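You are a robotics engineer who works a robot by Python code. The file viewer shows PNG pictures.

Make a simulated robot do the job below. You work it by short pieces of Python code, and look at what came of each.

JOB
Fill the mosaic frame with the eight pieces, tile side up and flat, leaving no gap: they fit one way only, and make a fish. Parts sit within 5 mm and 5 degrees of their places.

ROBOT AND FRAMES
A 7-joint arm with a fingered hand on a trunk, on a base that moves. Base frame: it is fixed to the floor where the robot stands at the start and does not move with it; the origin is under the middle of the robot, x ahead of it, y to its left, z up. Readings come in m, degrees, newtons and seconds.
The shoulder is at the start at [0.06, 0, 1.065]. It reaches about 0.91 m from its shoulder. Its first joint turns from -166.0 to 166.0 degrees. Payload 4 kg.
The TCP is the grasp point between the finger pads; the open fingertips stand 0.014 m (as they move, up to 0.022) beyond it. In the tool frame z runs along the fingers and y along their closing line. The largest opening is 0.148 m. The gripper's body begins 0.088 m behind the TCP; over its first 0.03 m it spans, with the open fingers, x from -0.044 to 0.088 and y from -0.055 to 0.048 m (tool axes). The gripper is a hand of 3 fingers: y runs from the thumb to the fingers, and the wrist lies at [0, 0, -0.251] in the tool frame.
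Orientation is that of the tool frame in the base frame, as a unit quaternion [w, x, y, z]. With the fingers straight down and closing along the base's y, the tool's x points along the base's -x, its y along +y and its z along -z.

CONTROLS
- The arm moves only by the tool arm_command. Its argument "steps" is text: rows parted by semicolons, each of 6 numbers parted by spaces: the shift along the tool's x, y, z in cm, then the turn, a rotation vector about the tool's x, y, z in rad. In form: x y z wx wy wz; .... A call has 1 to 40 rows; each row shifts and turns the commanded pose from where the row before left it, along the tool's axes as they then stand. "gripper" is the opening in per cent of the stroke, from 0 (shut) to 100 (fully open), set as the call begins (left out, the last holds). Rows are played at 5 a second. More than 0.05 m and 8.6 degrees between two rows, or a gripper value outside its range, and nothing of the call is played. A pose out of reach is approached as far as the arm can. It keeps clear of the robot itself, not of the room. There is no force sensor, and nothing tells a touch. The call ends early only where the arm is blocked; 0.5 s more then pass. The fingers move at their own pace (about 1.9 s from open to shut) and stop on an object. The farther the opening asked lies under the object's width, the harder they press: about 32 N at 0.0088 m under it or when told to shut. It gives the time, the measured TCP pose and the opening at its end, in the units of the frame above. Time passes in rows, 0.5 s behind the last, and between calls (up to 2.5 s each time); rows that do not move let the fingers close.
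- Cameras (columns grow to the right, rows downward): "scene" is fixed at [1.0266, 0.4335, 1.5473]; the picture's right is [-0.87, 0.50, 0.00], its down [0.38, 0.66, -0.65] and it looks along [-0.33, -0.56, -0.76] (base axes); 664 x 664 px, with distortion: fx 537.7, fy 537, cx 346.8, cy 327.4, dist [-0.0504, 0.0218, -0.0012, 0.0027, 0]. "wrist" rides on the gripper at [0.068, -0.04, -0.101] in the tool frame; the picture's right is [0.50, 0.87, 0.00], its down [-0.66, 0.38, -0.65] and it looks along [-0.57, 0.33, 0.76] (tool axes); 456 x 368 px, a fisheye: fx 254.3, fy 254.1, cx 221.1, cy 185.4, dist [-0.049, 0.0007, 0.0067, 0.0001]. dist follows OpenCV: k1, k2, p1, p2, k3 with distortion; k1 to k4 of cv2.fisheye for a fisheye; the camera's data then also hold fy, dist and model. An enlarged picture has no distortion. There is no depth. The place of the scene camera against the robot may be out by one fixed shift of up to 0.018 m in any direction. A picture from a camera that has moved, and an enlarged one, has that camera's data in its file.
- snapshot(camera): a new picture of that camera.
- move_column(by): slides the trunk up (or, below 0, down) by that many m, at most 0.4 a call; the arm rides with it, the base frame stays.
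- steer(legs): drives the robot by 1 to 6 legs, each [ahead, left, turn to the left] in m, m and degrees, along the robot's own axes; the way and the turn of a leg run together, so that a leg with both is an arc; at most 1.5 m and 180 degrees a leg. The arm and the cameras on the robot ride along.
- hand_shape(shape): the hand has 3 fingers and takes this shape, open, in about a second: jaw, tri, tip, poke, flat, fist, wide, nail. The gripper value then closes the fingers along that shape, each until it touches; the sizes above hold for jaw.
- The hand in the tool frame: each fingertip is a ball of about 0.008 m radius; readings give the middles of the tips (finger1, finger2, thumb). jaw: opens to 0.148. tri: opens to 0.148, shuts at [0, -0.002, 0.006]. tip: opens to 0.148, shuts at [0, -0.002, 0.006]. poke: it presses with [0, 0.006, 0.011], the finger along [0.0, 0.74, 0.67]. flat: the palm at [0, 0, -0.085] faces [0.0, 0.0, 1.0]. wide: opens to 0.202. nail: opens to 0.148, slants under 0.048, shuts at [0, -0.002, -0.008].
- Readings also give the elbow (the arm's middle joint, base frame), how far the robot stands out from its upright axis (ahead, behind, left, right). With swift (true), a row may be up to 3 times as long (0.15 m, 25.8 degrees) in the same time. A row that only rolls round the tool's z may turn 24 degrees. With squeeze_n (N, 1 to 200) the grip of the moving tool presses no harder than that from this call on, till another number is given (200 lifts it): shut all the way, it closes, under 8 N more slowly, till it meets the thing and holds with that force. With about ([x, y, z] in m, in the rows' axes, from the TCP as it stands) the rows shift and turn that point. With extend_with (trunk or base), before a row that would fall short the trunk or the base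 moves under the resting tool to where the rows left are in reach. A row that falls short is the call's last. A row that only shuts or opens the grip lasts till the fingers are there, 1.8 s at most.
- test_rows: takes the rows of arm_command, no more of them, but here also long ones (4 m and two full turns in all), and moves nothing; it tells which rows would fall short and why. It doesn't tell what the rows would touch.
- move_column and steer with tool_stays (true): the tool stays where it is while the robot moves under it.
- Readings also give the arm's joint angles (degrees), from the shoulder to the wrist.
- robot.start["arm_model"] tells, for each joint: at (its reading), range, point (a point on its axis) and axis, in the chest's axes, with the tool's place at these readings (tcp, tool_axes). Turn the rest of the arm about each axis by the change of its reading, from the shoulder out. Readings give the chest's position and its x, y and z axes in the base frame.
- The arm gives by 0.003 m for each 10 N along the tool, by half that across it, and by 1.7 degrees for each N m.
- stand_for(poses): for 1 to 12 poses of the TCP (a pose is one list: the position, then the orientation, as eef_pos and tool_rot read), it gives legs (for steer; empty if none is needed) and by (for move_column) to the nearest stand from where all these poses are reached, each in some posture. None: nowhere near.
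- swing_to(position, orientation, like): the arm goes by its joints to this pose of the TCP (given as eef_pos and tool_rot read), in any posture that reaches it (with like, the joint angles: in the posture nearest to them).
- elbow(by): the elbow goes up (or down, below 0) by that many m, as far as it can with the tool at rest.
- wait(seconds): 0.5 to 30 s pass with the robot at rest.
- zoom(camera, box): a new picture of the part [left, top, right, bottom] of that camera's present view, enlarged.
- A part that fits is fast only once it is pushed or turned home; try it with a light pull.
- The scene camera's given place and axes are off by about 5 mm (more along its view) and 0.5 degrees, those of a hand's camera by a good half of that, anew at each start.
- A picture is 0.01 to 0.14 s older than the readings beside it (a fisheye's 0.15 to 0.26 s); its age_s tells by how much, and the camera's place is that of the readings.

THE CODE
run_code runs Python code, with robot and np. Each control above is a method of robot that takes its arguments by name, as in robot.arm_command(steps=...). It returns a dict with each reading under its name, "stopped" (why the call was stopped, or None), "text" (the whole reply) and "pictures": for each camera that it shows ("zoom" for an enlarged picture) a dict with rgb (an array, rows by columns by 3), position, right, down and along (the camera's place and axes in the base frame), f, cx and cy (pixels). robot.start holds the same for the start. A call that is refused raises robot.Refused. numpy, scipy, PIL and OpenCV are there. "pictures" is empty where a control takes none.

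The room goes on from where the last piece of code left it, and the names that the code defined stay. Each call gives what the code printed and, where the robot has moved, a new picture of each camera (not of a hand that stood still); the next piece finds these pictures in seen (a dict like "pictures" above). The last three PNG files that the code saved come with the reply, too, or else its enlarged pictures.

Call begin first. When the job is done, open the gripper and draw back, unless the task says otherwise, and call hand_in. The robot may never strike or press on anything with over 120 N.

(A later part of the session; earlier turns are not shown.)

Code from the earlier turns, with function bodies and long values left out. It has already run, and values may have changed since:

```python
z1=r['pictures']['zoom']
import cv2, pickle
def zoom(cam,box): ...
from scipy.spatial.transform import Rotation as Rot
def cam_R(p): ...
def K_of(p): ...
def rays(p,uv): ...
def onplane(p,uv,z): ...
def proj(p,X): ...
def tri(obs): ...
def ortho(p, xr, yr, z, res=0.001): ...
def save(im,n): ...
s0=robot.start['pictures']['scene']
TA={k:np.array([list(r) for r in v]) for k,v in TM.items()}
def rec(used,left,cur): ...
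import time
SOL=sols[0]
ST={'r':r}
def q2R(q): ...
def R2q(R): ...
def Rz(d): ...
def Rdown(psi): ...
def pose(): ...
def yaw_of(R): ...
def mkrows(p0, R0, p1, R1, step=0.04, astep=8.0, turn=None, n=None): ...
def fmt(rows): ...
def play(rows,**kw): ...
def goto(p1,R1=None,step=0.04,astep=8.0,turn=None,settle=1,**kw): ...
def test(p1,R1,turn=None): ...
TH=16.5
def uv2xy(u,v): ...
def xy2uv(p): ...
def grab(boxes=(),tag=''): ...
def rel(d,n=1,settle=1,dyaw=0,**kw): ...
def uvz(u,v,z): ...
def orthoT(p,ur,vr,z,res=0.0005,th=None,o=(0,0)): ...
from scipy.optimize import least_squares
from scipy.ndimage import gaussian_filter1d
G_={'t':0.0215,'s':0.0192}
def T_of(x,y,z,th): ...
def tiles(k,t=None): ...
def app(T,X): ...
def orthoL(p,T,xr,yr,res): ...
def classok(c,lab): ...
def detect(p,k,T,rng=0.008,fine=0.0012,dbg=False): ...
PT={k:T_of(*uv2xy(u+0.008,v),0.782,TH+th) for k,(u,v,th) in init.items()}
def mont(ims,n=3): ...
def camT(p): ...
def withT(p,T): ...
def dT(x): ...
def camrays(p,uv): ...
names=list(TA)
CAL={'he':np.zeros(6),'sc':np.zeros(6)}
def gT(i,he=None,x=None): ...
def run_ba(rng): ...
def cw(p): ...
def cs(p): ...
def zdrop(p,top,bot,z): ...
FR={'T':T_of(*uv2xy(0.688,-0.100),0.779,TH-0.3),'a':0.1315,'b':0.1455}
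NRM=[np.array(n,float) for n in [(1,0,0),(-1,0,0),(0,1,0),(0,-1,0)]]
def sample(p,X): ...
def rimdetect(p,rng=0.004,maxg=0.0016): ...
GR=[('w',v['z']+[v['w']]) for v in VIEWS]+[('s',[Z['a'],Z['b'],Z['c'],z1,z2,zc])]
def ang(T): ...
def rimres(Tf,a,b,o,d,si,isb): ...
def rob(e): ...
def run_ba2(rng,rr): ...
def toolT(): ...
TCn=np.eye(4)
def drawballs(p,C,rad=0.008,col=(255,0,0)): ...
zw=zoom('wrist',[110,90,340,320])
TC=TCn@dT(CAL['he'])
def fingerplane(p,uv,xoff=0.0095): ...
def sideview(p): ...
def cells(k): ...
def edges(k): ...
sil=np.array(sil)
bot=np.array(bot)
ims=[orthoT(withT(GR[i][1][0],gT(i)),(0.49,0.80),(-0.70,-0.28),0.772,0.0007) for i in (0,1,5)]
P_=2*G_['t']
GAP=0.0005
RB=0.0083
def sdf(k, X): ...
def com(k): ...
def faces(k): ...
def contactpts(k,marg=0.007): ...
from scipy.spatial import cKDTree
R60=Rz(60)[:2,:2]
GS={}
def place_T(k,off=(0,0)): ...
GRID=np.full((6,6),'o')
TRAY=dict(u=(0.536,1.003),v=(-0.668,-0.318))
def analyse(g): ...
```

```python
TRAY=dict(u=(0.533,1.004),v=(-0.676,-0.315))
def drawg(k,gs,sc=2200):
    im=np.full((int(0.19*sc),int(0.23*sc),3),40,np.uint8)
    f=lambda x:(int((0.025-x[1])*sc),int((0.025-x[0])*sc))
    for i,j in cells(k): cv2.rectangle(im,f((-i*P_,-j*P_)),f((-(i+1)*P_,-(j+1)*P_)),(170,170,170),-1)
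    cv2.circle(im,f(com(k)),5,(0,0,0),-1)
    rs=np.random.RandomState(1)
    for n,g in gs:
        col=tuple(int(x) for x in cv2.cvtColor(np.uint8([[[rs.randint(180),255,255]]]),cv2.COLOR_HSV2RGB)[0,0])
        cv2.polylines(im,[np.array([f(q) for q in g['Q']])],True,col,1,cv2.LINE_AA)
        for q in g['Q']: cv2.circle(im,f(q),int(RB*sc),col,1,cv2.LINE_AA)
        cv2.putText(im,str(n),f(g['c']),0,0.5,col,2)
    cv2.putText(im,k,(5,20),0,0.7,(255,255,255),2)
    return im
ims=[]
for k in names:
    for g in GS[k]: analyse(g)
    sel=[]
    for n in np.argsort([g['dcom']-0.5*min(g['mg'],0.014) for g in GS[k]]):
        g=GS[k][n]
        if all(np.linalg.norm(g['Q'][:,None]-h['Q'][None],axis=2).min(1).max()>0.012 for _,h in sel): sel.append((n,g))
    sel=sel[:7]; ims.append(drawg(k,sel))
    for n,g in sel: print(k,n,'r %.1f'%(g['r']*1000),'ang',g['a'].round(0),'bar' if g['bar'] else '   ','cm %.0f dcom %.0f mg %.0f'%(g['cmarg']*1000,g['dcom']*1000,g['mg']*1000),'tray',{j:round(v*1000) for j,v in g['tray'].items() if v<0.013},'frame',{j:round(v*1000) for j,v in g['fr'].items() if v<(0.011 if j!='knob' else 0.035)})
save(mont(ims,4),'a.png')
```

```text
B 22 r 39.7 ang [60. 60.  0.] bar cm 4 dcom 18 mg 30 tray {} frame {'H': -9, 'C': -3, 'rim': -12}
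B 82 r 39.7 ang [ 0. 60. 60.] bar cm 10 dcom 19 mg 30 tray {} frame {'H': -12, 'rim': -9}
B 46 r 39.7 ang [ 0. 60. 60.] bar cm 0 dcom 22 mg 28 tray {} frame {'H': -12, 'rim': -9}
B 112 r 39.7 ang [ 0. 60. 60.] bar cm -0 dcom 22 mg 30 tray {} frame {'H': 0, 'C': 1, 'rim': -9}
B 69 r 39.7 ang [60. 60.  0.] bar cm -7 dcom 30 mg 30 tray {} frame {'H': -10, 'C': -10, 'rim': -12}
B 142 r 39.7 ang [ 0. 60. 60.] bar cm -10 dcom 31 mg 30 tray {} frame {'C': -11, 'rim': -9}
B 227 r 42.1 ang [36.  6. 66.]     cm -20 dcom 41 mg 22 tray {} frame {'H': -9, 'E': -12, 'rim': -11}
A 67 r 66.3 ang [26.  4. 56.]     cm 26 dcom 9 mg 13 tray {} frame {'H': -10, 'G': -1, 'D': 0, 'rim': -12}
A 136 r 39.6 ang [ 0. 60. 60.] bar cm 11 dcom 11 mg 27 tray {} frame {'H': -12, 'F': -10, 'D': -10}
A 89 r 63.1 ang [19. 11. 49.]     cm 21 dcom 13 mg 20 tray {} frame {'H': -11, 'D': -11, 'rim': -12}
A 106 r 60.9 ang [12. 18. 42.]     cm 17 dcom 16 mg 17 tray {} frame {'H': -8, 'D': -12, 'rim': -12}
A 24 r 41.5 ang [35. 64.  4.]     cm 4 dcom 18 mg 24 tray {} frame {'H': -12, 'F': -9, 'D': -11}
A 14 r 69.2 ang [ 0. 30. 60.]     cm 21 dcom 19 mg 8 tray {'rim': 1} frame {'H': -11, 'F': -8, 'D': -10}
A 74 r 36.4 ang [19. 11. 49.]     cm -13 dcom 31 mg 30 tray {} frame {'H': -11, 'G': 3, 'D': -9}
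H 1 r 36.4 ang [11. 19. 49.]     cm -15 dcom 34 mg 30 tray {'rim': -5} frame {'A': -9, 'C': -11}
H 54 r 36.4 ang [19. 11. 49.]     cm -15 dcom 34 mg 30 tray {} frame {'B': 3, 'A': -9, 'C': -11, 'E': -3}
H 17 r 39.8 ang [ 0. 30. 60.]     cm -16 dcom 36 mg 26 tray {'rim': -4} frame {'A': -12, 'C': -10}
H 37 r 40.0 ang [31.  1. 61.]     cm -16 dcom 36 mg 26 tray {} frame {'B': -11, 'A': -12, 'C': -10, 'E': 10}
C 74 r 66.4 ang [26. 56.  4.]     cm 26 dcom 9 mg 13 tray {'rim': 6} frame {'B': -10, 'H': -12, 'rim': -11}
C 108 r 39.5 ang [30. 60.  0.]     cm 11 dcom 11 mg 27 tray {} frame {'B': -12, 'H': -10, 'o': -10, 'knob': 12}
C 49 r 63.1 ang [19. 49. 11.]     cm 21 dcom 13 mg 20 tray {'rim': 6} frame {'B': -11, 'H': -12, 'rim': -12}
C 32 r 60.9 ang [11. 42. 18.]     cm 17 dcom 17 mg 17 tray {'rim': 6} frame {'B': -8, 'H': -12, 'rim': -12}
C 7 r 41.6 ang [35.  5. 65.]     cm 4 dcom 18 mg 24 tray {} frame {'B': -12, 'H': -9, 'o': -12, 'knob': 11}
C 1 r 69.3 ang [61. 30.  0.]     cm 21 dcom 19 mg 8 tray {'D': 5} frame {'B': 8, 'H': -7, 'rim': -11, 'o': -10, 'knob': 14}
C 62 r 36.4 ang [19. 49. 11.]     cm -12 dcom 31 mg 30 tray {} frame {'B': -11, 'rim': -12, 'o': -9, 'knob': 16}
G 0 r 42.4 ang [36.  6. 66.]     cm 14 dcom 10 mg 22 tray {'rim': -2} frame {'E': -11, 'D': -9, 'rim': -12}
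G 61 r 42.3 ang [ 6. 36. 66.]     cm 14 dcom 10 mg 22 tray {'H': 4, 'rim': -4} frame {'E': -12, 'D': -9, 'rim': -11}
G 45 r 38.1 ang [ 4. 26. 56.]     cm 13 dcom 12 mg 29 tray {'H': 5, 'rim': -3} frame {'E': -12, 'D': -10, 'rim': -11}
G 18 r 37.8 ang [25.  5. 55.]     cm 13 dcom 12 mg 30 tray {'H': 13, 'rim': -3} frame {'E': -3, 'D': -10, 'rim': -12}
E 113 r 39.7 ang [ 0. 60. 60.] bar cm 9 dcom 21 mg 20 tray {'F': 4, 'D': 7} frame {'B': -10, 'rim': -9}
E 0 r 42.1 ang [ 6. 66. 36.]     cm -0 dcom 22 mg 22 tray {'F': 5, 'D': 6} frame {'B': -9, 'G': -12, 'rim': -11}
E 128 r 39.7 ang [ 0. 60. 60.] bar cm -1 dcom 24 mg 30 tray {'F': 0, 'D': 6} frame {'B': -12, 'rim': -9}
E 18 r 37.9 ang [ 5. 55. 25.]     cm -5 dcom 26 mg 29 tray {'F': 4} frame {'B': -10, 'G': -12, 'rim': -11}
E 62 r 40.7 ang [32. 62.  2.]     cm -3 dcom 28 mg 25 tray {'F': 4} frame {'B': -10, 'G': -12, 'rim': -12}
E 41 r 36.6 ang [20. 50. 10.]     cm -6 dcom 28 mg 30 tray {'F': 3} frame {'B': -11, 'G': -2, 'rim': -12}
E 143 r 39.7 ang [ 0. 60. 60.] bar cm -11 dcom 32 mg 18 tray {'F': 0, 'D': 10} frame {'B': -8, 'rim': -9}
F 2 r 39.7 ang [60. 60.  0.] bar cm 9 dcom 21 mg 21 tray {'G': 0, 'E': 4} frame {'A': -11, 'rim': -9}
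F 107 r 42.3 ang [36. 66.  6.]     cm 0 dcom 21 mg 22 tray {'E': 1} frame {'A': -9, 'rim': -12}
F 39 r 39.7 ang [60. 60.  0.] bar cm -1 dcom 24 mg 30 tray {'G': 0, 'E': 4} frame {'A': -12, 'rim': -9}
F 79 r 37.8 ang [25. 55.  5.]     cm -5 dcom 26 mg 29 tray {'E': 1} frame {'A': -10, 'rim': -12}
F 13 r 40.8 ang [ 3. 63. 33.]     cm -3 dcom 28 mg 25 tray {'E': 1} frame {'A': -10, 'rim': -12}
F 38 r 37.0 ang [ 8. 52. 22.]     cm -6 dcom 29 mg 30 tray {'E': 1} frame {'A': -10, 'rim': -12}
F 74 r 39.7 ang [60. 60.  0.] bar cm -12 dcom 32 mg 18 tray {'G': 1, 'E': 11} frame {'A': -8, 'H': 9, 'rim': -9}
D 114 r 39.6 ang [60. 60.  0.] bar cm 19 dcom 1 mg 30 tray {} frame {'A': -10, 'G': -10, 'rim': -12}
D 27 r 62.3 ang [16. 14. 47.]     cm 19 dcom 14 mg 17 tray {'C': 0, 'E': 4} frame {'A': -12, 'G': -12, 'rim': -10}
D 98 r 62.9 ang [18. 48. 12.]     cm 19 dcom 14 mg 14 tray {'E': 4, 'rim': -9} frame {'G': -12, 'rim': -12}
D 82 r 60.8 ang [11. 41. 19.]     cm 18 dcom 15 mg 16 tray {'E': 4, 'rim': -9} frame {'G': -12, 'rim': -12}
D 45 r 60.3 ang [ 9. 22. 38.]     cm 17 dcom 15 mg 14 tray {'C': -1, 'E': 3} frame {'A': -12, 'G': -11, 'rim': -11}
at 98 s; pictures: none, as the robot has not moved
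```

View /workdir/runs/start0/a.png

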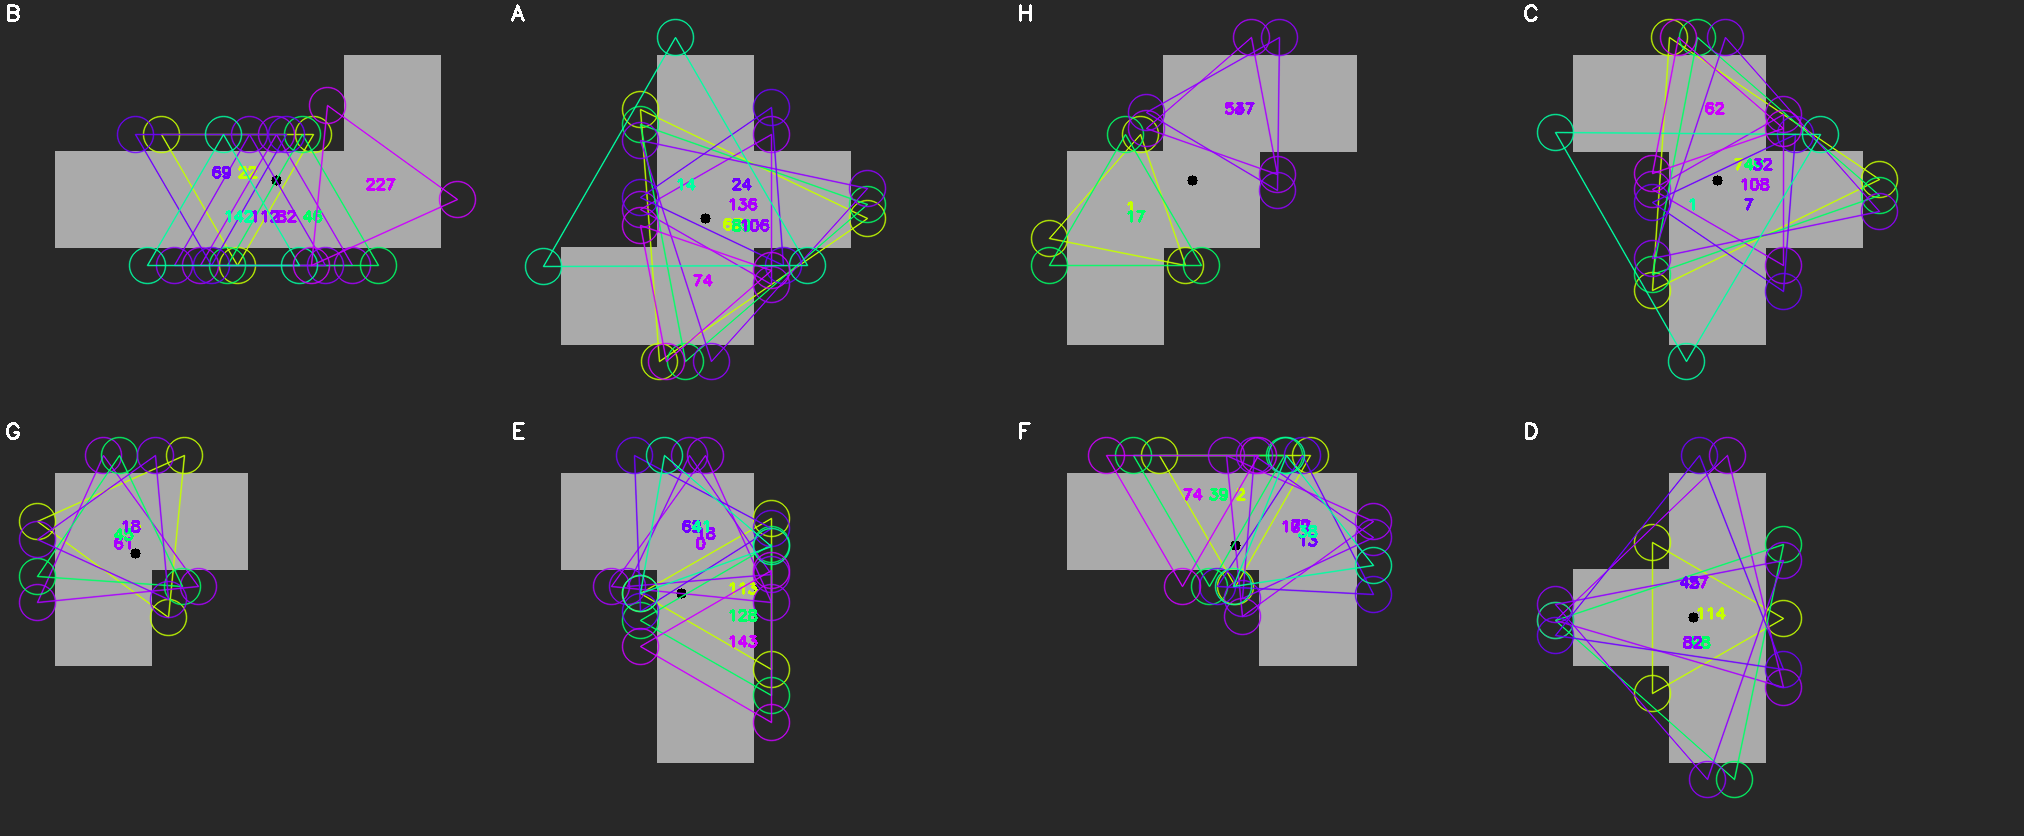

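```python
bx=ST['r']['robot x, y, heading']; print(xy2uv(bx[:2]))
for u in (0.83,0.845,0.86,0.875): print(u,test(uvz(u,-0.33,0.785),-73).split('\n')[0])
print(test(uvz(0.45,-0.1,1.0),-30).split('\n')[0])
goto(uvz(0.45,-0.1,1.0),-30,gripper=20)
print(test(uvz(0.22,0.06,1.0),10).split('\n')[0])
r=goto(uvz(0.22,0.06,1.0),10); print(r['text'])
```

```text
[ 0.13719737 -0.33256111]
0.83 every row is in reach
0.845 every row is in reach
0.86 every row is in reach
0.875 would fall short: row 3 (row 3: the arm is stretched; short by 0.009 m and 0.0 degrees; no clear posture reaches the last pose from here; it does with the base 0.1 m ahead and 0.0 to the left; it does with the tool turned by [4.0, -14.0, 0.0] degrees about the base axes; with extend_with the robot looks for a place from which the rows are in reach)
every row is in reach
at [0.458  0.0333 1.0004] yaw -30.0 err mm [-1.9  1.4  0.4] deg [ 0.38 -0.34 -0.02] open 0.0282
every row is in reach
at [0.1965 0.1194 1.002 ] yaw 10.2 err mm [ 2.6 -0.6  2. ] deg [-0.13  0.22  0.21] open 0.029
clock: 101.6
eef_pos: [0.1965, 0.1194, 1.002]
tool_rot: [-0.002, -0.089, 0.996, -0.001]
opening: 0.029
shape: jaw
fingertips: [[0.0196, 0.0115, 0.0068], [-0.0197, 0.0109, 0.0057], [0.0, -0.0235, 0.007]]
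joint angles: [-86.0, 10.3, -0.1, 111.1, 0.3, 58.6, 2.8]
elbow: [0.2631, -0.1681, 1.3903]
joints allow a turn about the tool's z of: [170.0, -180.0]
trunk travel left (down, up): [-0.5, 0.09]
robot x, y, heading: [0.226, -0.2799, 17.1]
stands out: [0.261, 0.354, 0.44, 0.325]
chest position: [0.2289, -0.2794, 1.0644]
chest axes: [[0.955, 0.2965, -0.0001], [-0.2965, 0.955, 0.0], [0.0001, 0.0, 1.0]]
at 102 s; pictures: scene, wrist
```

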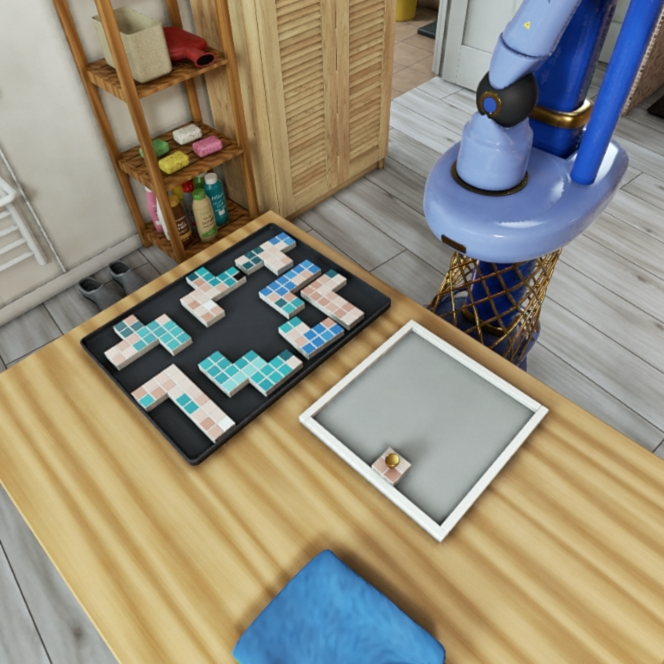

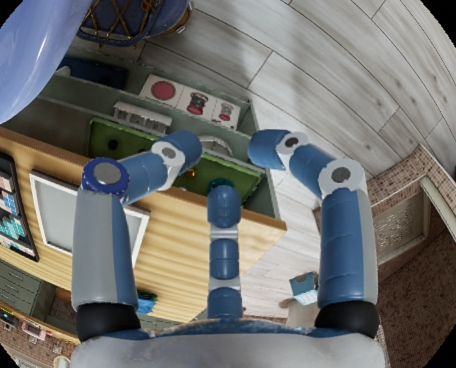

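```python
inv=np.linalg.inv
ZTRAY=PT['A'][2,3]; THK=0.015
STATE={k:'tray' for k in names}; HOLD={'k':None,'CP':None}   # CP: piece in camera frame
EST={'cam':None}
def segdist(o,D,a,b):
    # least distance between the sight lines o->X (D=X-o) and a segment, sampled
    P=a+(b-a)*np.linspace(0,1,7)[:,None]; L2=(D*D).sum(1); t=np.clip(((P-o)@D.T)/L2,0,1)
    return np.linalg.norm(o+t[...,None]*D[None]-P[:,None],axis=2).min(0)
def handcaps(Tt):
    caps=[]
    for f in ST['r']['fingertips']:
        f=np.array(f); r=np.hypot(*f[:2]); u=np.r_[f[:2]/max(r,1e-6),0]; zz=np.array([0,0,1.])
        j1=u*(r+max(0.003,0.0075-(r-0.0386)*0.2))-0.0143*zz; j2=u*(0.061+(r-0.0386)*0.35)-0.045*zz; j3=u*0.04-0.092*zz
        caps+=[(f,j1,0.0105),(j1,j2,0.011),(j2,j3,0.013)]
    caps+=[(np.array([0,0,-0.125]),np.array([0,0,-0.126]),0.052),(np.array([0,0,-0.15]),np.array([0,0,-0.3]),0.045)]
    return [(app(Tt,a),app(Tt,b),r) for a,b,r in caps]
def visible(o,X,caps,skip=None,m=0.0):
    D=X-o; ok=np.ones(len(X),bool)
    for a,b,r in caps: ok&=segdist(o,D,a,b)>r+m
    for k in names:
        if k==skip: continue
        Ti=inv(PT[k]); oo=app(Ti,o); XX=app(Ti,X)
        for dz in (0,-0.005,-0.010,-THK):
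            t=(dz-oo[2])/(XX[:,2]-oo[2]); hit=oo+t[:,None]*(XX-oo)
            ok&=~((XX[:,2]<dz-0.002)&(sdf(k,hit)<0.0005))
    return ok
def getobs(pics,Tcam,ks,rng,rr,caps,rim=True):
    obs=[];ro=[]
    for kind,p in pics:
        T=Tcam if kind=='w' else camT(p)@dT(CAL['sc']); pc=withT(p,T); o0=T[:3,3]
        if rim:
            oo=rimdetect(pc,rr)
            if oo:
                X=app(FR['T'],np.array([o['x'] for o in oo])); vis=visible(o0,X,caps,m=0.003)&visible(o0,X-[0,0,0.001]+(o0-X)*[1,1,0]*0.015,[])
                for o,v_ in zip(oo,vis):
                    if v_: ro.append((kind=='w',o['si'],o['kind']=='b',camrays(p,o['uv'])[0],0.0002+0.3*o['gsd']))
        for k in ks:
            Xc=app(PT[k],tiles(k)[1]); uv=proj(pc,Xc); h,w=p['rgb'].shape[:2]
            ins=(uv[:,0]>0)&(uv[:,0]<w)&(uv[:,1]>0)&(uv[:,1]<h)&((Xc-o0)@T[:3,2]>0.02)
            if ins.sum()<2: continue
            d=Xc[ins].mean(0)-o0; dist=np.linalg.norm(d); cs_=-d[2]/dist; gsd=dist/p['f']/cs_
            if gsd>0.0016 or cs_<0.42: continue
            oo=detect(pc,k,PT[k],rng=rng.get(k,0) if isinstance(rng,dict) else rng)
            if not oo: continue
            h_=0.0096; X=np.array([o['x'] for o in oo]); vis=np.ones(len(X),bool)
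            for dx in [(h_,0,0),(-h_,0,0),(0,h_,0),(0,-h_,0)]: vis&=visible(o0,app(PT[k],X+dx),caps,skip=k,m=-0.001)
            for o,v_ in zip(oo,vis):
                if v_:
                    d=app(PT[k],o['x'])-o0; dist=np.linalg.norm(d); g=dist/p['f']/(-d[2]/dist)
                    obs.append((kind=='w',ks.index(k),o['x'],camrays(p,o['uv'])[0],(0.00012+0.25*g)*(1.7 if o['c'] in 'pW' else 1)))
    return obs,ro
def solve(obs,ro,Tcam0,Tcam,ks,free,P0,fr0,sigp=0.002,sigcam=(0.0009,0.003)):
    Ts=camT(s0)@dT(CAL['sc'])
    if obs: w_,ki,xl,D,sg=[np.array([o[n] for o in obs]) for n in range(5)]
    if ro: rw,rsi,rb,rD,rsg=[np.array([o[n] for o in ro]) for n in range(5)]
    cens=[np.r_[com(k),0] for k in ks]
    def unpack(x):
        Tc=Tcam0@dT(x[:6]); Tf=fr0@dT(np.r_[x[6:8],0,0,0,x[8]])
        Tp=[P0[k]@dT(np.r_[c,0,0,0])@dT(x[9+6*n:15+6*n])@dT(np.r_[-c,0,0,0]) for n,(k,c) in enumerate(zip(ks,cens))]
        return Tc,Tf,Tp
    pri=np.concatenate([[sigcam[0]]*3,[sigcam[1]]*3,[0.0003,0.0003,0.001]]+[([0.01]*3+[0.1]*3 if k in free else [sigp,sigp,0.00005,0.0004,0.0004,sigp*10]) for k in ks])
    def f(x,full=False):
        Tc,Tf,Tp=unpack(x); out=[x/pri]; e=np.zeros((0,2)); er=np.zeros(0)
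        if obs:
            Ti=np.array([inv(T) for T in Tp]); M=np.where(w_[:,None,None],(Ti@Tc)[ki],(Ti@Ts)[ki])
            d=np.einsum('nij,nj->ni',M[:,:3,:3],D); o=M[:,:3,3]; e=(o+d*(-o[:,2]/d[:,2])[:,None]-xl)[:,:2]
            out.append(rob((e/sg[:,None]).ravel()))
        if ro:
            M=np.where(rw[:,None,None],Tc,Ts); er=rimres(Tf,FR['a'],FR['b'],M[:,:3,3],np.einsum('nij,nj->ni',M[:,:3,:3],rD),rsi,rb); out.append(rob(er/rsg))
        return (e,er) if full else np.concatenate(out)
    def lg(T): return np.r_[T[:3,3],Rot.from_matrix(T[:3,:3]).as_rotvec()]
    x0=np.concatenate([lg(inv(Tcam0)@Tcam),lg(inv(fr0)@FR['T'])[[0,1,5]]]+[lg(dT(np.r_[-c,0,0,0])@inv(P0[k])@PT[k]@dT(np.r_[c,0,0,0])) for k,c in zip(ks,cens)])
    res=least_squares(f,x0,x_scale=0.001,max_nfev=25); Tc,Tf,Tp=unpack(res.x)
    FR['T']=Tf
    for k,T in zip(ks,Tp): PT[k]=T
    e,er=f(res.x,True); info={}
    sd=np.sqrt(np.diag(inv(res.jac.T@res.jac)))
    for n,k in enumerate(ks):
        m=(ki==n) if obs else np.zeros(0,bool)
        info[k]='w%d s%d e%.2f'%((m&w_).sum(),(m&~w_).sum(),1000*np.median(np.linalg.norm(e[m],axis=1))) if m.any() else '-'
    if ro: info['rim']='w%s s%d e%.2f'%([int((rw&(rsi==s)).sum()) for s in range(4)],(~rw).sum(),1000*np.median(np.abs(er)))
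    info['dcam']=np.round(res.x[:3]*1000,1).tolist(); info['sdcam']=np.round(sd[:3]*1000,2).tolist()
    return Tc,info
def scenebox(X,m=10,minw=110):
    uv=proj(cs(s0),X); c=(uv.max(0)+uv.min(0))/2; w=max((uv.max(0)-uv.min(0)).max()+2*m,minw)/2
    c=np.clip(c,w,664-w); return [int(c[0]-w),int(c[1]-w),int(c[0]+w),int(c[1]+w)]
WB=[[60,0,230,170],[210,0,380,170],[100,90,345,300]]
LAST={}
def flat(T,k,z):
    c=np.r_[com(k),0]; w=app(T,c); F=T_of(0,0,0,ang(T)); F[:3,3]=np.r_[w[:2],z]-F[:3,:3]@c; return F
def measure(ks,where='frame',rng=0.004,free=(),verbose=True,wb=None,iters=3):
    held=HOLD['k']; ks=list(ks)
    if held and held not in ks: ks.append(held)
    free=set(free)|({held} if held else set())
    pics=[('w',zoom('wrist',b)) for b in (wb or WB)]
    Tcam0=camT(pics[0][1])@dT(CAL['he']); Tcam=Tcam0.copy()
    if held: PT[held]=Tcam@HOLD['CP']
    if where=='frame': pics.append(('s',zoom('scene',[292,305,556,555])))
    X=[app(PT[k],tiles(k)[1]) for k in (free or ks)]
    if X: pics.append(('s',zoom('scene',scenebox(np.concatenate(X),14))))
    for k in ks:
        if k not in free: PT[k]=flat(PT[k],k,ZF if STATE[k]=='frame' else (ZTRAY if STATE[k]=='tray' else app(PT[k],np.r_[com(k),0])[2]))
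    P0={k:PT[k].copy() for k in ks}; fr0=FR['T'].copy()
    for it in range(iters):
        caps=handcaps(Tcam@inv(TC))
        obs,ro=getobs(pics,Tcam,ks,[rng,0.0015,0,0][it],[0.003,0.002,0.0015,0.0015][it],caps,rim=where=='frame')
        Tcam,info=solve(obs,ro,Tcam0,Tcam,ks,free,P0,fr0)
    EST['cam']=Tcam; EST['tool']=Tcam@inv(TC); LAST.update(pics=pics,Tcam=Tcam,obs=obs,ro=ro,ks=ks)
    if held: HOLD['CP']=inv(Tcam)@PT[held]
    if verbose: print(info)
    return info
ZF=FR['T'][2,3]+0.0048
def inframe(k):
    # offset of the piece from its nominal place: up, left (mm), turn (deg), height over the laid top, tilt
    c=np.r_[com(k),0]; T=inv(FR['T'])@PT[k]; N=place_T(k); d=app(T,c)-app(N,c); rv=np.degrees(Rot.from_matrix(T[:3,:3]@N[:3,:3].T).as_rotvec())
    return d[0]*1000,d[1]*1000,rv[2],(d[2]+FR['T'][2,3]-ZF)*1000,rv[0],rv[1]
def report(ks):
    for k in ks: print(k,'up %.2f left %.2f turn %.2f | dz %.2f tilt %.2f %.2f'%inframe(k))
def grasp_tool(g,which,depth=0.004):
    # tool pose in the piece's frame; finger2 (opposite the camera) takes contact 'which'
    u=g['ud'][which]; psi=np.degrees(np.arctan2(u[1],u[0]))-30
    T=np.eye(4); T[:3,:3]=Rdown(psi); T[:3,3]=[*g['c'],0.006-depth]; return T
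def pct(r): return (2*(r-0.008))/0.148*100
g=GS['D'][114]; print(g['Q'],g['ud'],pct(g['r']))
for w in range(3):
    T=PT['D']@grasp_tool(g,w); T2=FR['T']@place_T('D')@grasp_tool(g,w); print(w,T[:3,3],yaw_of(T[:3,:3]),T2[:3,3],yaw_of(T2[:3,:3]))
```

```text
[[-0.0318    -0.03603  ]
 [-0.100255  -0.03603  ]
 [-0.0660825 -0.09546  ]] [[ 8.65607454e-01  5.00723212e-01]
 [-8.65374804e-01  5.01125182e-01]
 [-9.25458945e-04 -9.99999572e-01]] 42.663888836451754
0 [ 0.74474848 -0.39592609  0.78029011] 13.430810743641379 [ 0.65491668 -0.02245533  0.77838467] 16.251182700757955
1 [ 0.74474848 -0.39592609  0.78029011] 133.30848249763605 [ 0.65491668 -0.02245533  0.77838467] 136.12885445475263
2 [ 0.74474848 -0.39592609  0.78029011] -106.67007300089956 [ 0.65491668 -0.02245533  0.77838467] -103.84970104378299
at 102 s; pictures: none, as the robot has not moved
```

```python
def gotoT(T,**kw): return goto(T[:3,3],T[:3,:3],**kw)
def up(T,h): T=T.copy(); T[2,3]+=h; return T
def delta(Tgoal,n=None,settle=2,step=0.004,lim=None,quiet=False,**kw):
    # move by the difference between the measured (vision) tool pose and the goal
    T0=EST['tool']; rows=mkrows(T0[:3,3],T0[:3,:3],Tgoal[:3,3],Tgoal[:3,:3],step=step,astep=2,n=n)
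    if not quiet: print('delta mm',((Tgoal[:3,3]-T0[:3,3])*1000@Rz(ang(FR['T']))).round(2),'deg',np.degrees(Rot.from_matrix(Tgoal[:3,:3]@T0[:3,:3].T).as_rotvec()@Rz(ang(FR['T']))).round(2))
    r=play(rows+[np.zeros(6)]*settle,**kw); EST['tool']=Tgoal.copy(); return r
def toolerr(Tg):
    T0=EST['tool']; print('tool-goal mm',((T0[:3,3]-Tg[:3,3])*1000@Rz(ang(FR['T']))).round(2),'deg',np.degrees(Rot.from_matrix(T0[:3,:3]@Tg[:3,:3].T).as_rotvec()@Rz(ang(FR['T']))).round(2))
CUR={'k':'D','g':GS['D'][114],'w':0}
Tg=PT['D']@grasp_tool(CUR['g'],0)
goto(uvz(0.45,-0.1,0.98),10,gripper=52)
gotoT(up(Tg,0.09)); gotoT(up(Tg,0.03),step=0.02,settle=2)
t0=time.time(); measure(['D','E','C','F'],'tray'); print(time.time()-t0)
toolerr(up(PT['D']@grasp_tool(CUR['g'],0),0.03))
```

```text
at [0.458  0.0297 0.979 ] yaw 9.9 err mm [-1.9 -2.2 -1. ] deg [ 0.09  0.24 -0.13] open 0.076
at [ 0.7432 -0.3962  0.8699] yaw 13.0 err mm [-1.5 -0.3 -0.4] deg [-0.01  0.11 -0.46] open 0.0759
at [ 0.7466 -0.3951  0.81  ] yaw 13.7 err mm [ 1.9  0.8 -0.3] deg [-0.11 -0.01  0.24] open 0.0759
{'D': 'w6 s8 e0.73', 'E': 'w1 s15 e0.20', 'C': 'w16 s19 e0.43', 'F': 'w0 s14 e0.34', 'dcam': [0.0, 0.0, 0.0], 'sdcam': [0.49, 0.4, 0.6]}
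8.528679609298706
tool-goal mm [ 0.54 -0.68 -0.36] deg [-0.05 -0.03  0.16]
at 108 s; pictures: scene, wrist, 171_zoom.png, 172_zoom.png, 173_zoom.png
```

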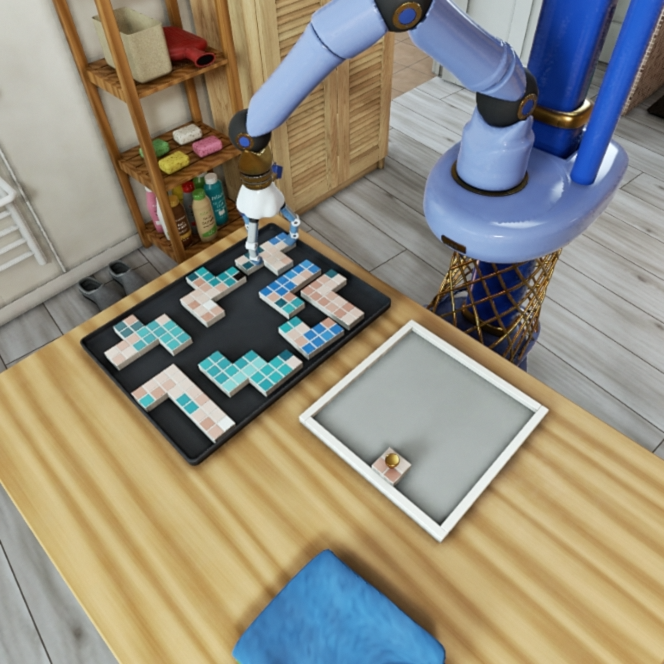

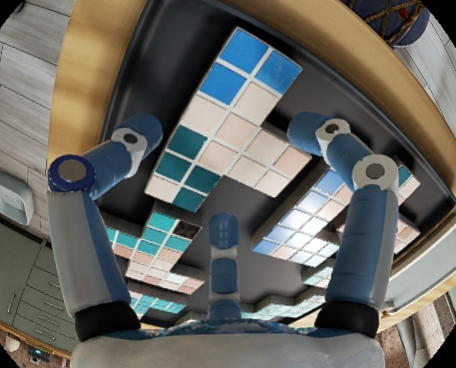

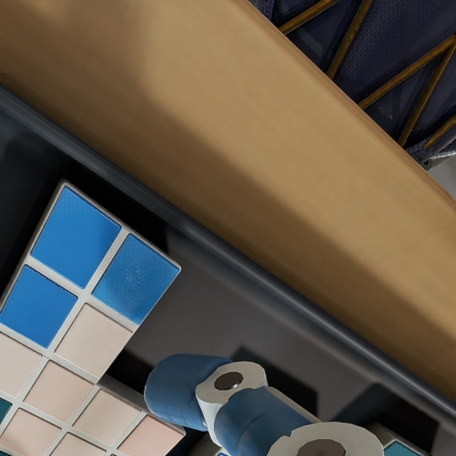

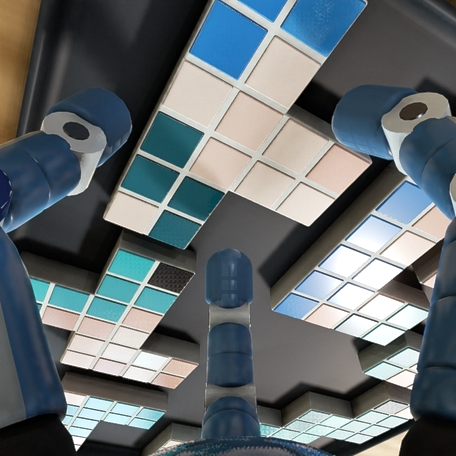

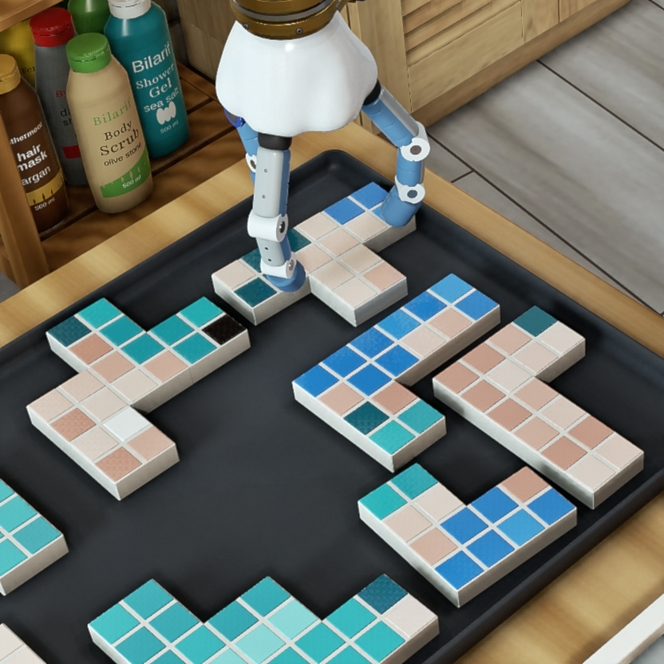

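```python
import scipy.optimize as so
def least_squares(f,x0,x_scale=0.001,max_nfev=25):
    res=so.least_squares(lambda y:f(x0+y-0.01),np.full(len(x0),0.01),x_scale=x_scale,max_nfev=max_nfev,xtol=1e-7,ftol=1e-6)
    res.x=x0+res.x-0.01; return res
t0=time.time(); measure(['D','E','C','F'],'tray'); print(time.time()-t0)
toolerr(up(PT['D']@grasp_tool(CUR['g'],0),0.03))
def dbg(k,rng=0):
    ims=[]
    for kind,p in LAST['pics']:
        pc=withT(p,LAST['Tcam']) if kind=='w' else cs(p)
        o=detect(pc,k,PT[k],rng=rng,dbg=True)
        if len(o): ims.append(o[1])
    return mont(ims,len(ims))
save(dbg('D'),'a.png')
```

```text
{'D': 'w18 s6 e0.20', 'E': 'w3 s15 e0.20', 'C': 'w15 s19 e0.32', 'F': 'w0 s12 e0.26', 'dcam': [-0.1, 0.6, 1.5], 'sdcam': [0.4, 0.34, 0.29]}
10.107255458831787
tool-goal mm [ 2.02  0.13 -1.08] deg [0.1  0.01 0.09]
at 108 s; pictures: a.png
```

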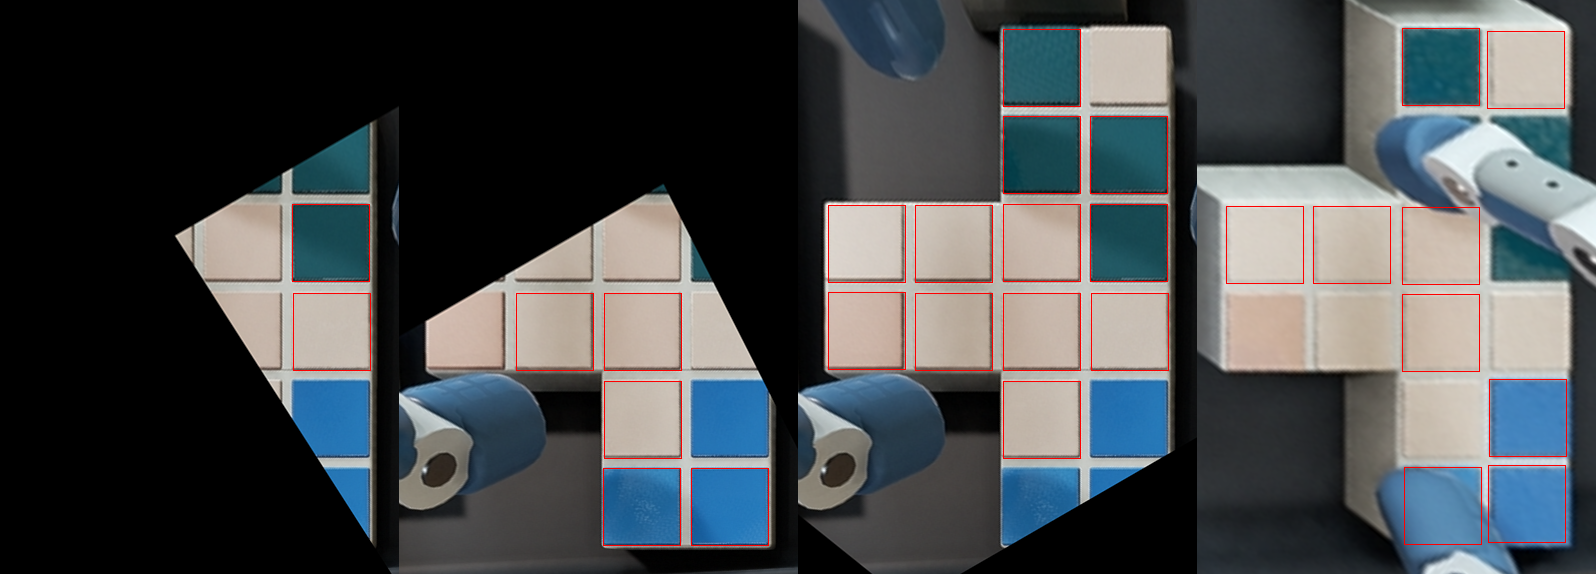

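```python
WB=[[130,0,320,190],[30,0,190,160],[260,0,420,160],[110,100,335,325]]
Tg=PT['D']@grasp_tool(CUR['g'],0)
delta(up(Tg,0.016),step=0.006,settle=0); delta(Tg,step=0.004)
measure(['D','E','C'],'tray',rng=0.003,iters=2); toolerr(PT['D']@grasp_tool(CUR['g'],0))
print(ST['r']['fingertips'])
```

```text
delta mm [ -2.02  -0.13 -12.92] deg [-0.1  -0.01 -0.09]
delta mm [  0.   0. -16.] deg [0. 0. 0.]
{'D': 'w20 s7 e0.22', 'E': 'w3 s16 e0.16', 'C': 'w0 s19 e0.23', 'dcam': [0.6, -0.6, -0.1], 'sdcam': [0.34, 0.35, 0.26]}
tool-goal mm [-0.55  2.1   2.12] deg [-0.03  0.01  0.17]
[[0.04, 0.0226, 0.0061], [-0.0394, 0.0231, 0.0063], [-0.0005, -0.0457, 0.0065]]
at 110 s; pictures: scene, wrist, 183_zoom.png, 184_zoom.png, 185_zoom.png
```

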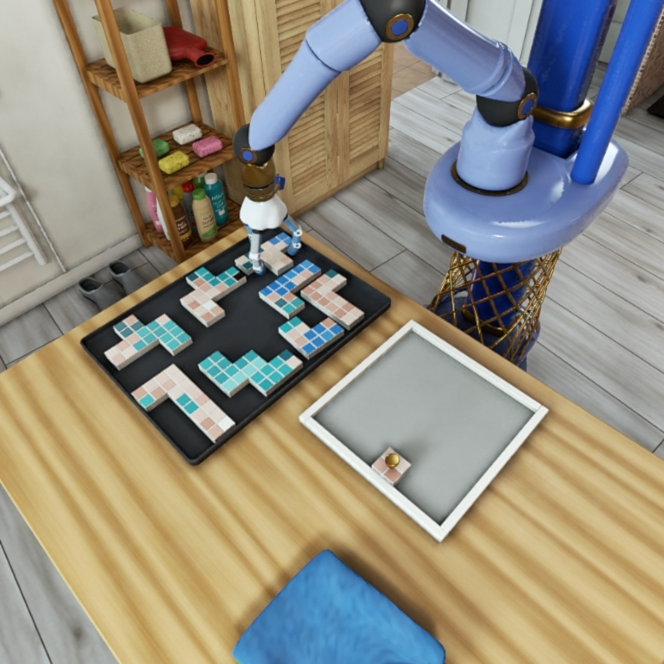

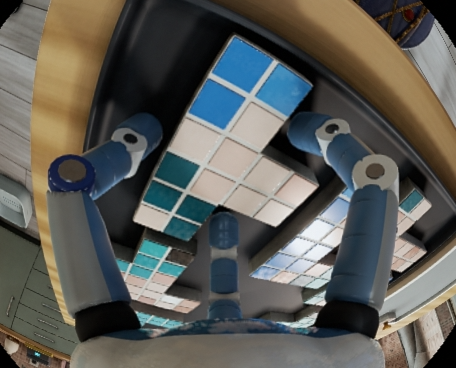

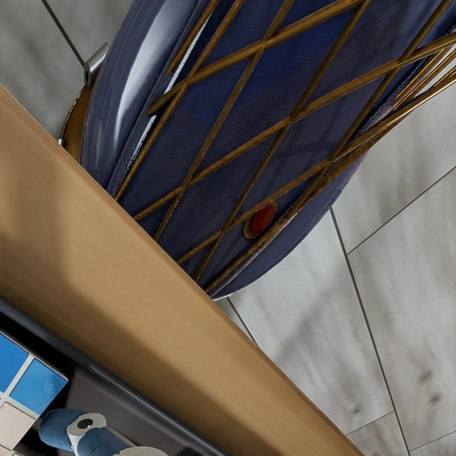

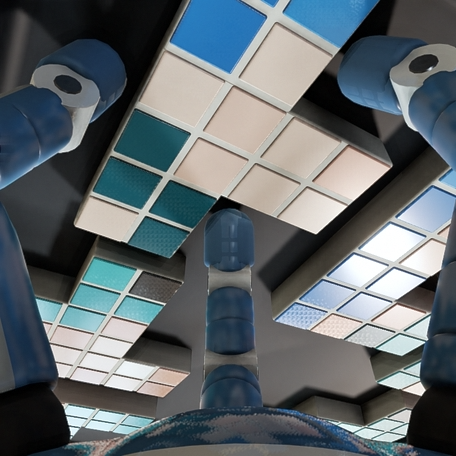

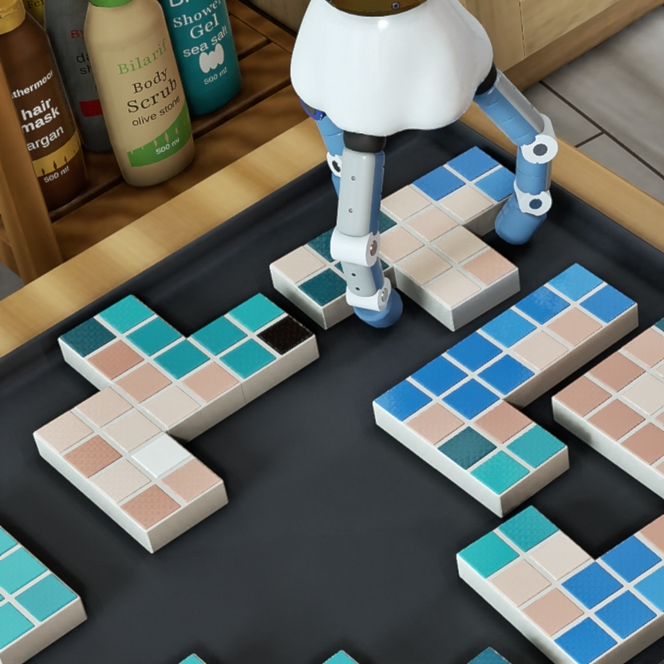

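```python
def quick(ks,box=[125,20,335,230]):
    p=zoom('wrist',box); pics=[('w',p)]; Tcam0=camT(p)@dT(CAL['he']); Tcam=Tcam0.copy(); P0={k:PT[k].copy() for k in ks}
    for rng in (0.004,0):
        obs,ro=getobs(pics,Tcam,ks,rng,0,handcaps(Tcam@inv(TC)),rim=False)
        Tcam,info=solve(obs,ro,Tcam0,Tcam,ks,set(),P0,FR['T'].copy(),sigp=1e-5,sigcam=(0.003,0.003))
    EST['tool']=Tcam@inv(TC); return EST['tool'],info
RF=Rz(ang(FR['T']))
delta(up(EST['tool'],0.02))
T0,info=quick(['D']); print(info); cum=np.zeros(3); p00=pose()[0]
LOG=[]
def step(d,n=1,settle=2):
    global cum
    d=np.array(d,float); cum=cum+d; R=pose()[1]
    play([np.r_[R.T@RF@d/10/n,0,0,0]]*n+[np.zeros(6)]*settle)
    T,info=quick(['D']); got=(T[:3,3]-T0[:3,3])@RF*1000
    print('step',d,'cum',cum.round(1),'seen',got.round(2),'diff',(got-cum).round(2),'rot',np.degrees(Rot.from_matrix(T[:3,:3]@T0[:3,:3].T).as_rotvec()@RF).round(2),'read',((pose()[0]-p00)@RF*1000).round(1),ST['r']['joint angles'])
for d in [(0,0,0),(0,-1,0),(0,-1,0),(0,-1,0),(0,-1,0),(0,1,0),(0,1,0),(0,1,0),(1,0,0),(1,0,0),(1,0,0),(-1,0,0),(-1,0,0),(-1,0,0),(0,0,-1),(0,0,-1),(0,0,-1),(0,0,-1),(0,0,1),(0,0,1)]: step(d)
```

```text
delta mm [ 0.  0. 20.] deg [0. 0. 0.]
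{'D': 'w15 s0 e0.13', 'dcam': [1.0, 0.7, -0.4], 'sdcam': [0.39, 0.45, 0.29]}
step [0. 0. 0.] cum [0. 0. 0.] seen [ 0.07  0.13 -0.36] diff [ 0.07  0.13 -0.36] rot [ 0.03  0.03 -0.02] read [-0.1  0.1 -0.1] [12.8, 45.9, -27.8, 100.8, 30.5, 40.9, -143.2]
step [ 0. -1.  0.] cum [ 0. -1.  0.] seen [-0.6  -0.63  0.39] diff [-0.6   0.37  0.39] rot [-0.03  0.01 -0.02] read [-0.  -1.1 -0.5] [12.9, 45.8, -27.8, 100.8, 30.5, 41.0, -143.3]
step [ 0. -1.  0.] cum [ 0. -2.  0.] seen [ 0.1  -1.38  0.09] diff [0.1  0.62 0.09] rot [ 0.09  0.03 -0.02] read [-1.7 -1.2 -0.3] [13.0, 46.0, -27.8, 100.6, 30.5, 41.1, -143.3]
step [ 0. -1.  0.] cum [ 0. -3.  0.] seen [-0.82 -2.37 -0.2 ] diff [-0.82  0.63 -0.2 ] rot [ 0.06 -0.06 -0.01] read [-0.8 -4.3 -1. ] [13.2, 46.0, -27.7, 100.6, 30.5, 41.0, -143.5]
step [ 0. -1.  0.] cum [ 0. -4.  0.] seen [-0.86 -3.87 -0.6 ] diff [-0.86  0.13 -0.6 ] rot [0.06 0.   0.02] read [-1.5 -3.1 -1. ] [13.4, 46.1, -27.7, 100.4, 30.4, 41.1, -143.6]
step [0. 1. 0.] cum [ 0. -3.  0.] seen [-1.43 -3.11 -0.66] diff [-1.43 -0.11 -0.66] rot [ 0.01  0.04 -0.01] read [-1.6 -2.9 -1.1] [13.3, 46.0, -27.7, 100.7, 30.5, 40.9, -143.6]
step [0. 1. 0.] cum [ 0. -2.  0.] seen [-0.85 -1.36  0.54] diff [-0.85  0.64  0.54] rot [ 0.   -0.04 -0.02] read [-1.8 -1.9  0. ] [13.1, 45.9, -27.7, 100.7, 30.4, 41.0, -143.3]
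step [0. 1. 0.] cum [ 0. -1.  0.] seen [-1.25 -1.05 -0.13] diff [-1.25 -0.05 -0.13] rot [ 0.06 -0.01  0.  ] read [-0.8 -1.9  0.1] [13.1, 45.8, -27.7, 100.9, 30.4, 40.9, -143.4]
step [1. 0. 0.] cum [ 1. -1.  0.] seen [ 0.21 -1.03 -0.34] diff [-0.79 -0.03 -0.34] rot [ 0.03  0.03 -0.04] read [-1.7 -1.9  0.2] [13.0, 46.0, -27.6, 100.6, 30.4, 41.0, -143.2]
step [1. 0. 0.] cum [ 2. -1.  0.] seen [ 1.74 -0.99 -0.78] diff [-0.26  0.01 -0.78] rot [-0.    0.02 -0.  ] read [ 0.6 -1.8 -1. ] [13.0, 46.1, -27.6, 100.3, 30.3, 41.1, -143.0]
step [1. 0. 0.] cum [ 3. -1.  0.] seen [ 2.49 -1.77 -0.95] diff [-0.51 -0.77 -0.95] rot [0.02 0.   0.03] read [ 2.3 -2.1 -1.2] [13.1, 46.3, -27.6, 100.0, 30.3, 41.3, -143.0]
step [-1.  0.  0.] cum [ 2. -1.  0.] seen [ 1.83 -1.1   0.04] diff [-0.17 -0.1   0.04] rot [0.04 0.07 0.02] read [ 1.5 -2.6  0.3] [13.0, 46.1, -27.6, 100.3, 30.3, 41.2, -143.0]
step [-1.  0.  0.] cum [ 1. -1.  0.] seen [ 0.45 -1.13 -0.25] diff [-0.55 -0.13 -0.25] rot [ 0.06 -0.05  0.02] read [ 0.  -1.8  0.3] [13.1, 46.0, -27.6, 100.5, 30.3, 41.0, -143.1]
step [-1.  0.  0.] cum [ 0. -1.  0.] seen [-0.11 -1.77  0.47] diff [-0.11 -0.77  0.47] rot [-0.01 -0.02 -0.  ] read [-1.1 -2.4  1.1] [13.1, 45.9, -27.6, 100.6, 30.2, 41.1, -143.2]
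step [ 0.  0. -1.] cum [ 0. -1. -1.] seen [ 0.07 -1.5  -0.96] diff [ 0.07 -0.5   0.04] rot [ 0.07 -0.03 -0.02] read [-0.5 -3.1 -1.2] [12.4, 46.2, -28.7, 100.6, 31.4, 41.4, -144.0]
step [ 0.  0. -1.] cum [ 0. -1. -2.] seen [ 0.02 -1.77 -2.06] diff [ 0.02 -0.77 -0.06] rot [0.01 0.06 0.01] read [-0.6 -2.2 -1.3] [12.5, 46.3, -28.5, 100.5, 31.4, 41.3, -144.0]
step [ 0.  0. -1.] cum [ 0. -1. -3.] seen [ 0.08 -1.81 -3.36] diff [ 0.08 -0.81 -0.36] rot [ 0.02  0.02 -0.02] read [-0.2 -2.6 -3.8] [12.5, 46.5, -28.4, 100.5, 31.5, 41.1, -144.1]
step [ 0.  0. -1.] cum [ 0. -1. -4.] seen [ 0.11 -1.74 -3.21] diff [ 0.11 -0.74  0.79] rot [ 0.02 -0.   -0.02] read [-0.1 -2.6 -3.8] [12.5, 46.4, -28.4, 100.5, 31.5, 41.1, -144.1]
step [0. 0. 1.] cum [ 0. -1. -3.] seen [-0.53 -1.11 -3.27] diff [-0.53 -0.11 -0.27] rot [0.14 0.03 0.01] read [-0.9 -1.5 -2.9] [12.5, 46.4, -28.4, 100.7, 31.5, 41.0, -144.1]
step [0. 0. 1.] cum [ 0. -1. -2.] seen [-0.36 -1.04 -2.24] diff [-0.36 -0.04 -0.24] rot [0.02 0.05 0.05] read [ 0.4 -1.5 -1.9] [12.4, 46.2, -28.5, 100.7, 31.4, 41.1, -144.0]
at 126 s; pictures: scene, wrist, 224_zoom.png, 226_zoom.png, 228_zoom.png
```

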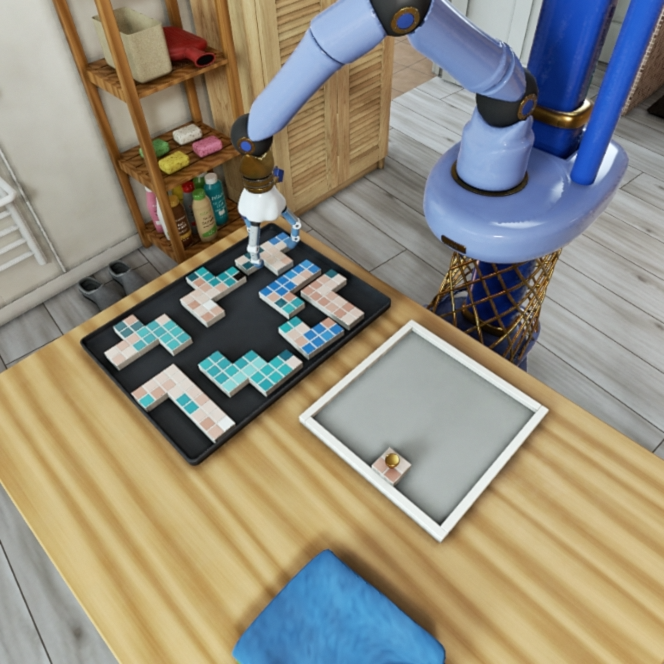

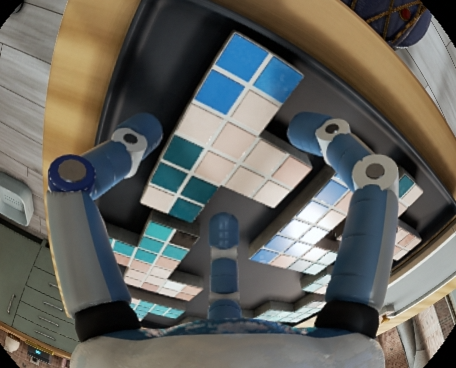

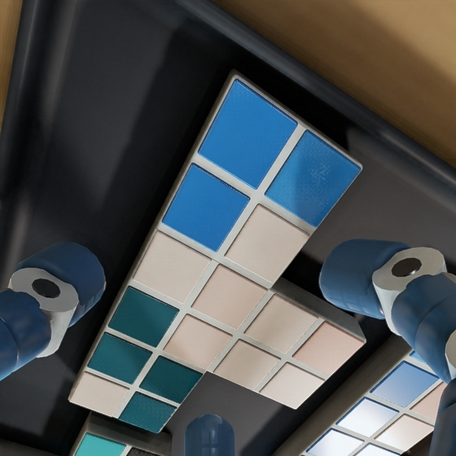

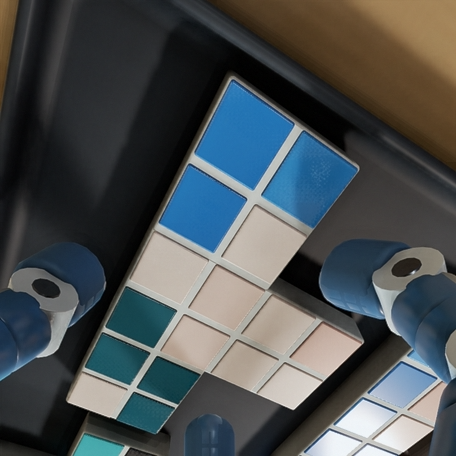

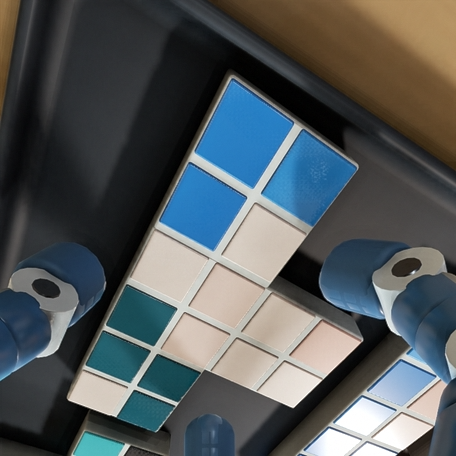

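```python
Tg=PT['D']@grasp_tool(CUR['g'],0)
delta(Tg); quick(['D']); toolerr(Tg)
e=EST['tool'][:3,3]-Tg[:3,3]
if np.abs(e).max()>0.001: delta(Tg); quick(['D']); toolerr(Tg)
HOLD['CP']=inv(EST['tool']@TC)@PT['D']
r=play([np.zeros(6)]*10,gripper=0,squeeze_n=12); print(r['opening'],r['fingertips'])
def inhand():
    k=HOLD['k']; T=inv(grasp_tool(CUR['g'],CUR['w'],0.0))@np.eye(4)   # piece in tool, planned, ball centres level with the top
    A=TC@HOLD['CP']; c=np.r_[CUR['g']['c'],0]; d=app(A,c)-app(T,c)
    tips=app(inv(A),np.array(ST['r']['fingertips']))
    print('in hand: shift mm',(d[:2]*1000).round(1),'rot deg',np.degrees(Rot.from_matrix(A[:3,:3]@T[:3,:3].T).as_rotvec()).round(2),'tip depth',(-tips[:,2]*1000).round(1),'tip gap',(sdf(k,tips)*1000).round(1),'open',ST['r']['opening'])
HOLD['k']='D'; STATE['D']='hand'
measure(['E','C'],'tray'); inhand()
```

```text
delta mm [  0.37  -0.9  -19.94] deg [ 0.01 -0.02 -0.18]
tool-goal mm [-1.16 -0.86  0.01] deg [ 0.05 -0.04  0.14]
delta mm [ 1.16  0.86 -0.01] deg [-0.05  0.04 -0.14]
tool-goal mm [ 0.39 -0.91 -0.16] deg [0.12 0.05 0.17]
0.055 [[0.0269, 0.0174, 0.0049], [-0.028, 0.0175, 0.0053], [-0.0004, -0.0373, 0.0059]]
{'E': 'w1 s12 e0.13', 'C': 'w0 s5 e0.14', 'D': 'w13 s7 e0.21', 'dcam': [1.3, -0.3, -0.2], 'sdcam': [0.41, 0.57, 0.3]}
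in hand: shift mm [-0.1 -0.3] rot deg [ 0.18 -0.02  0.14] tip depth [3.3 3.7 4.5] tip gap [6.  6.1 5.7] open 0.055
at 132 s; pictures: scene, wrist, 237_zoom.png, 238_zoom.png, 239_zoom.png
```

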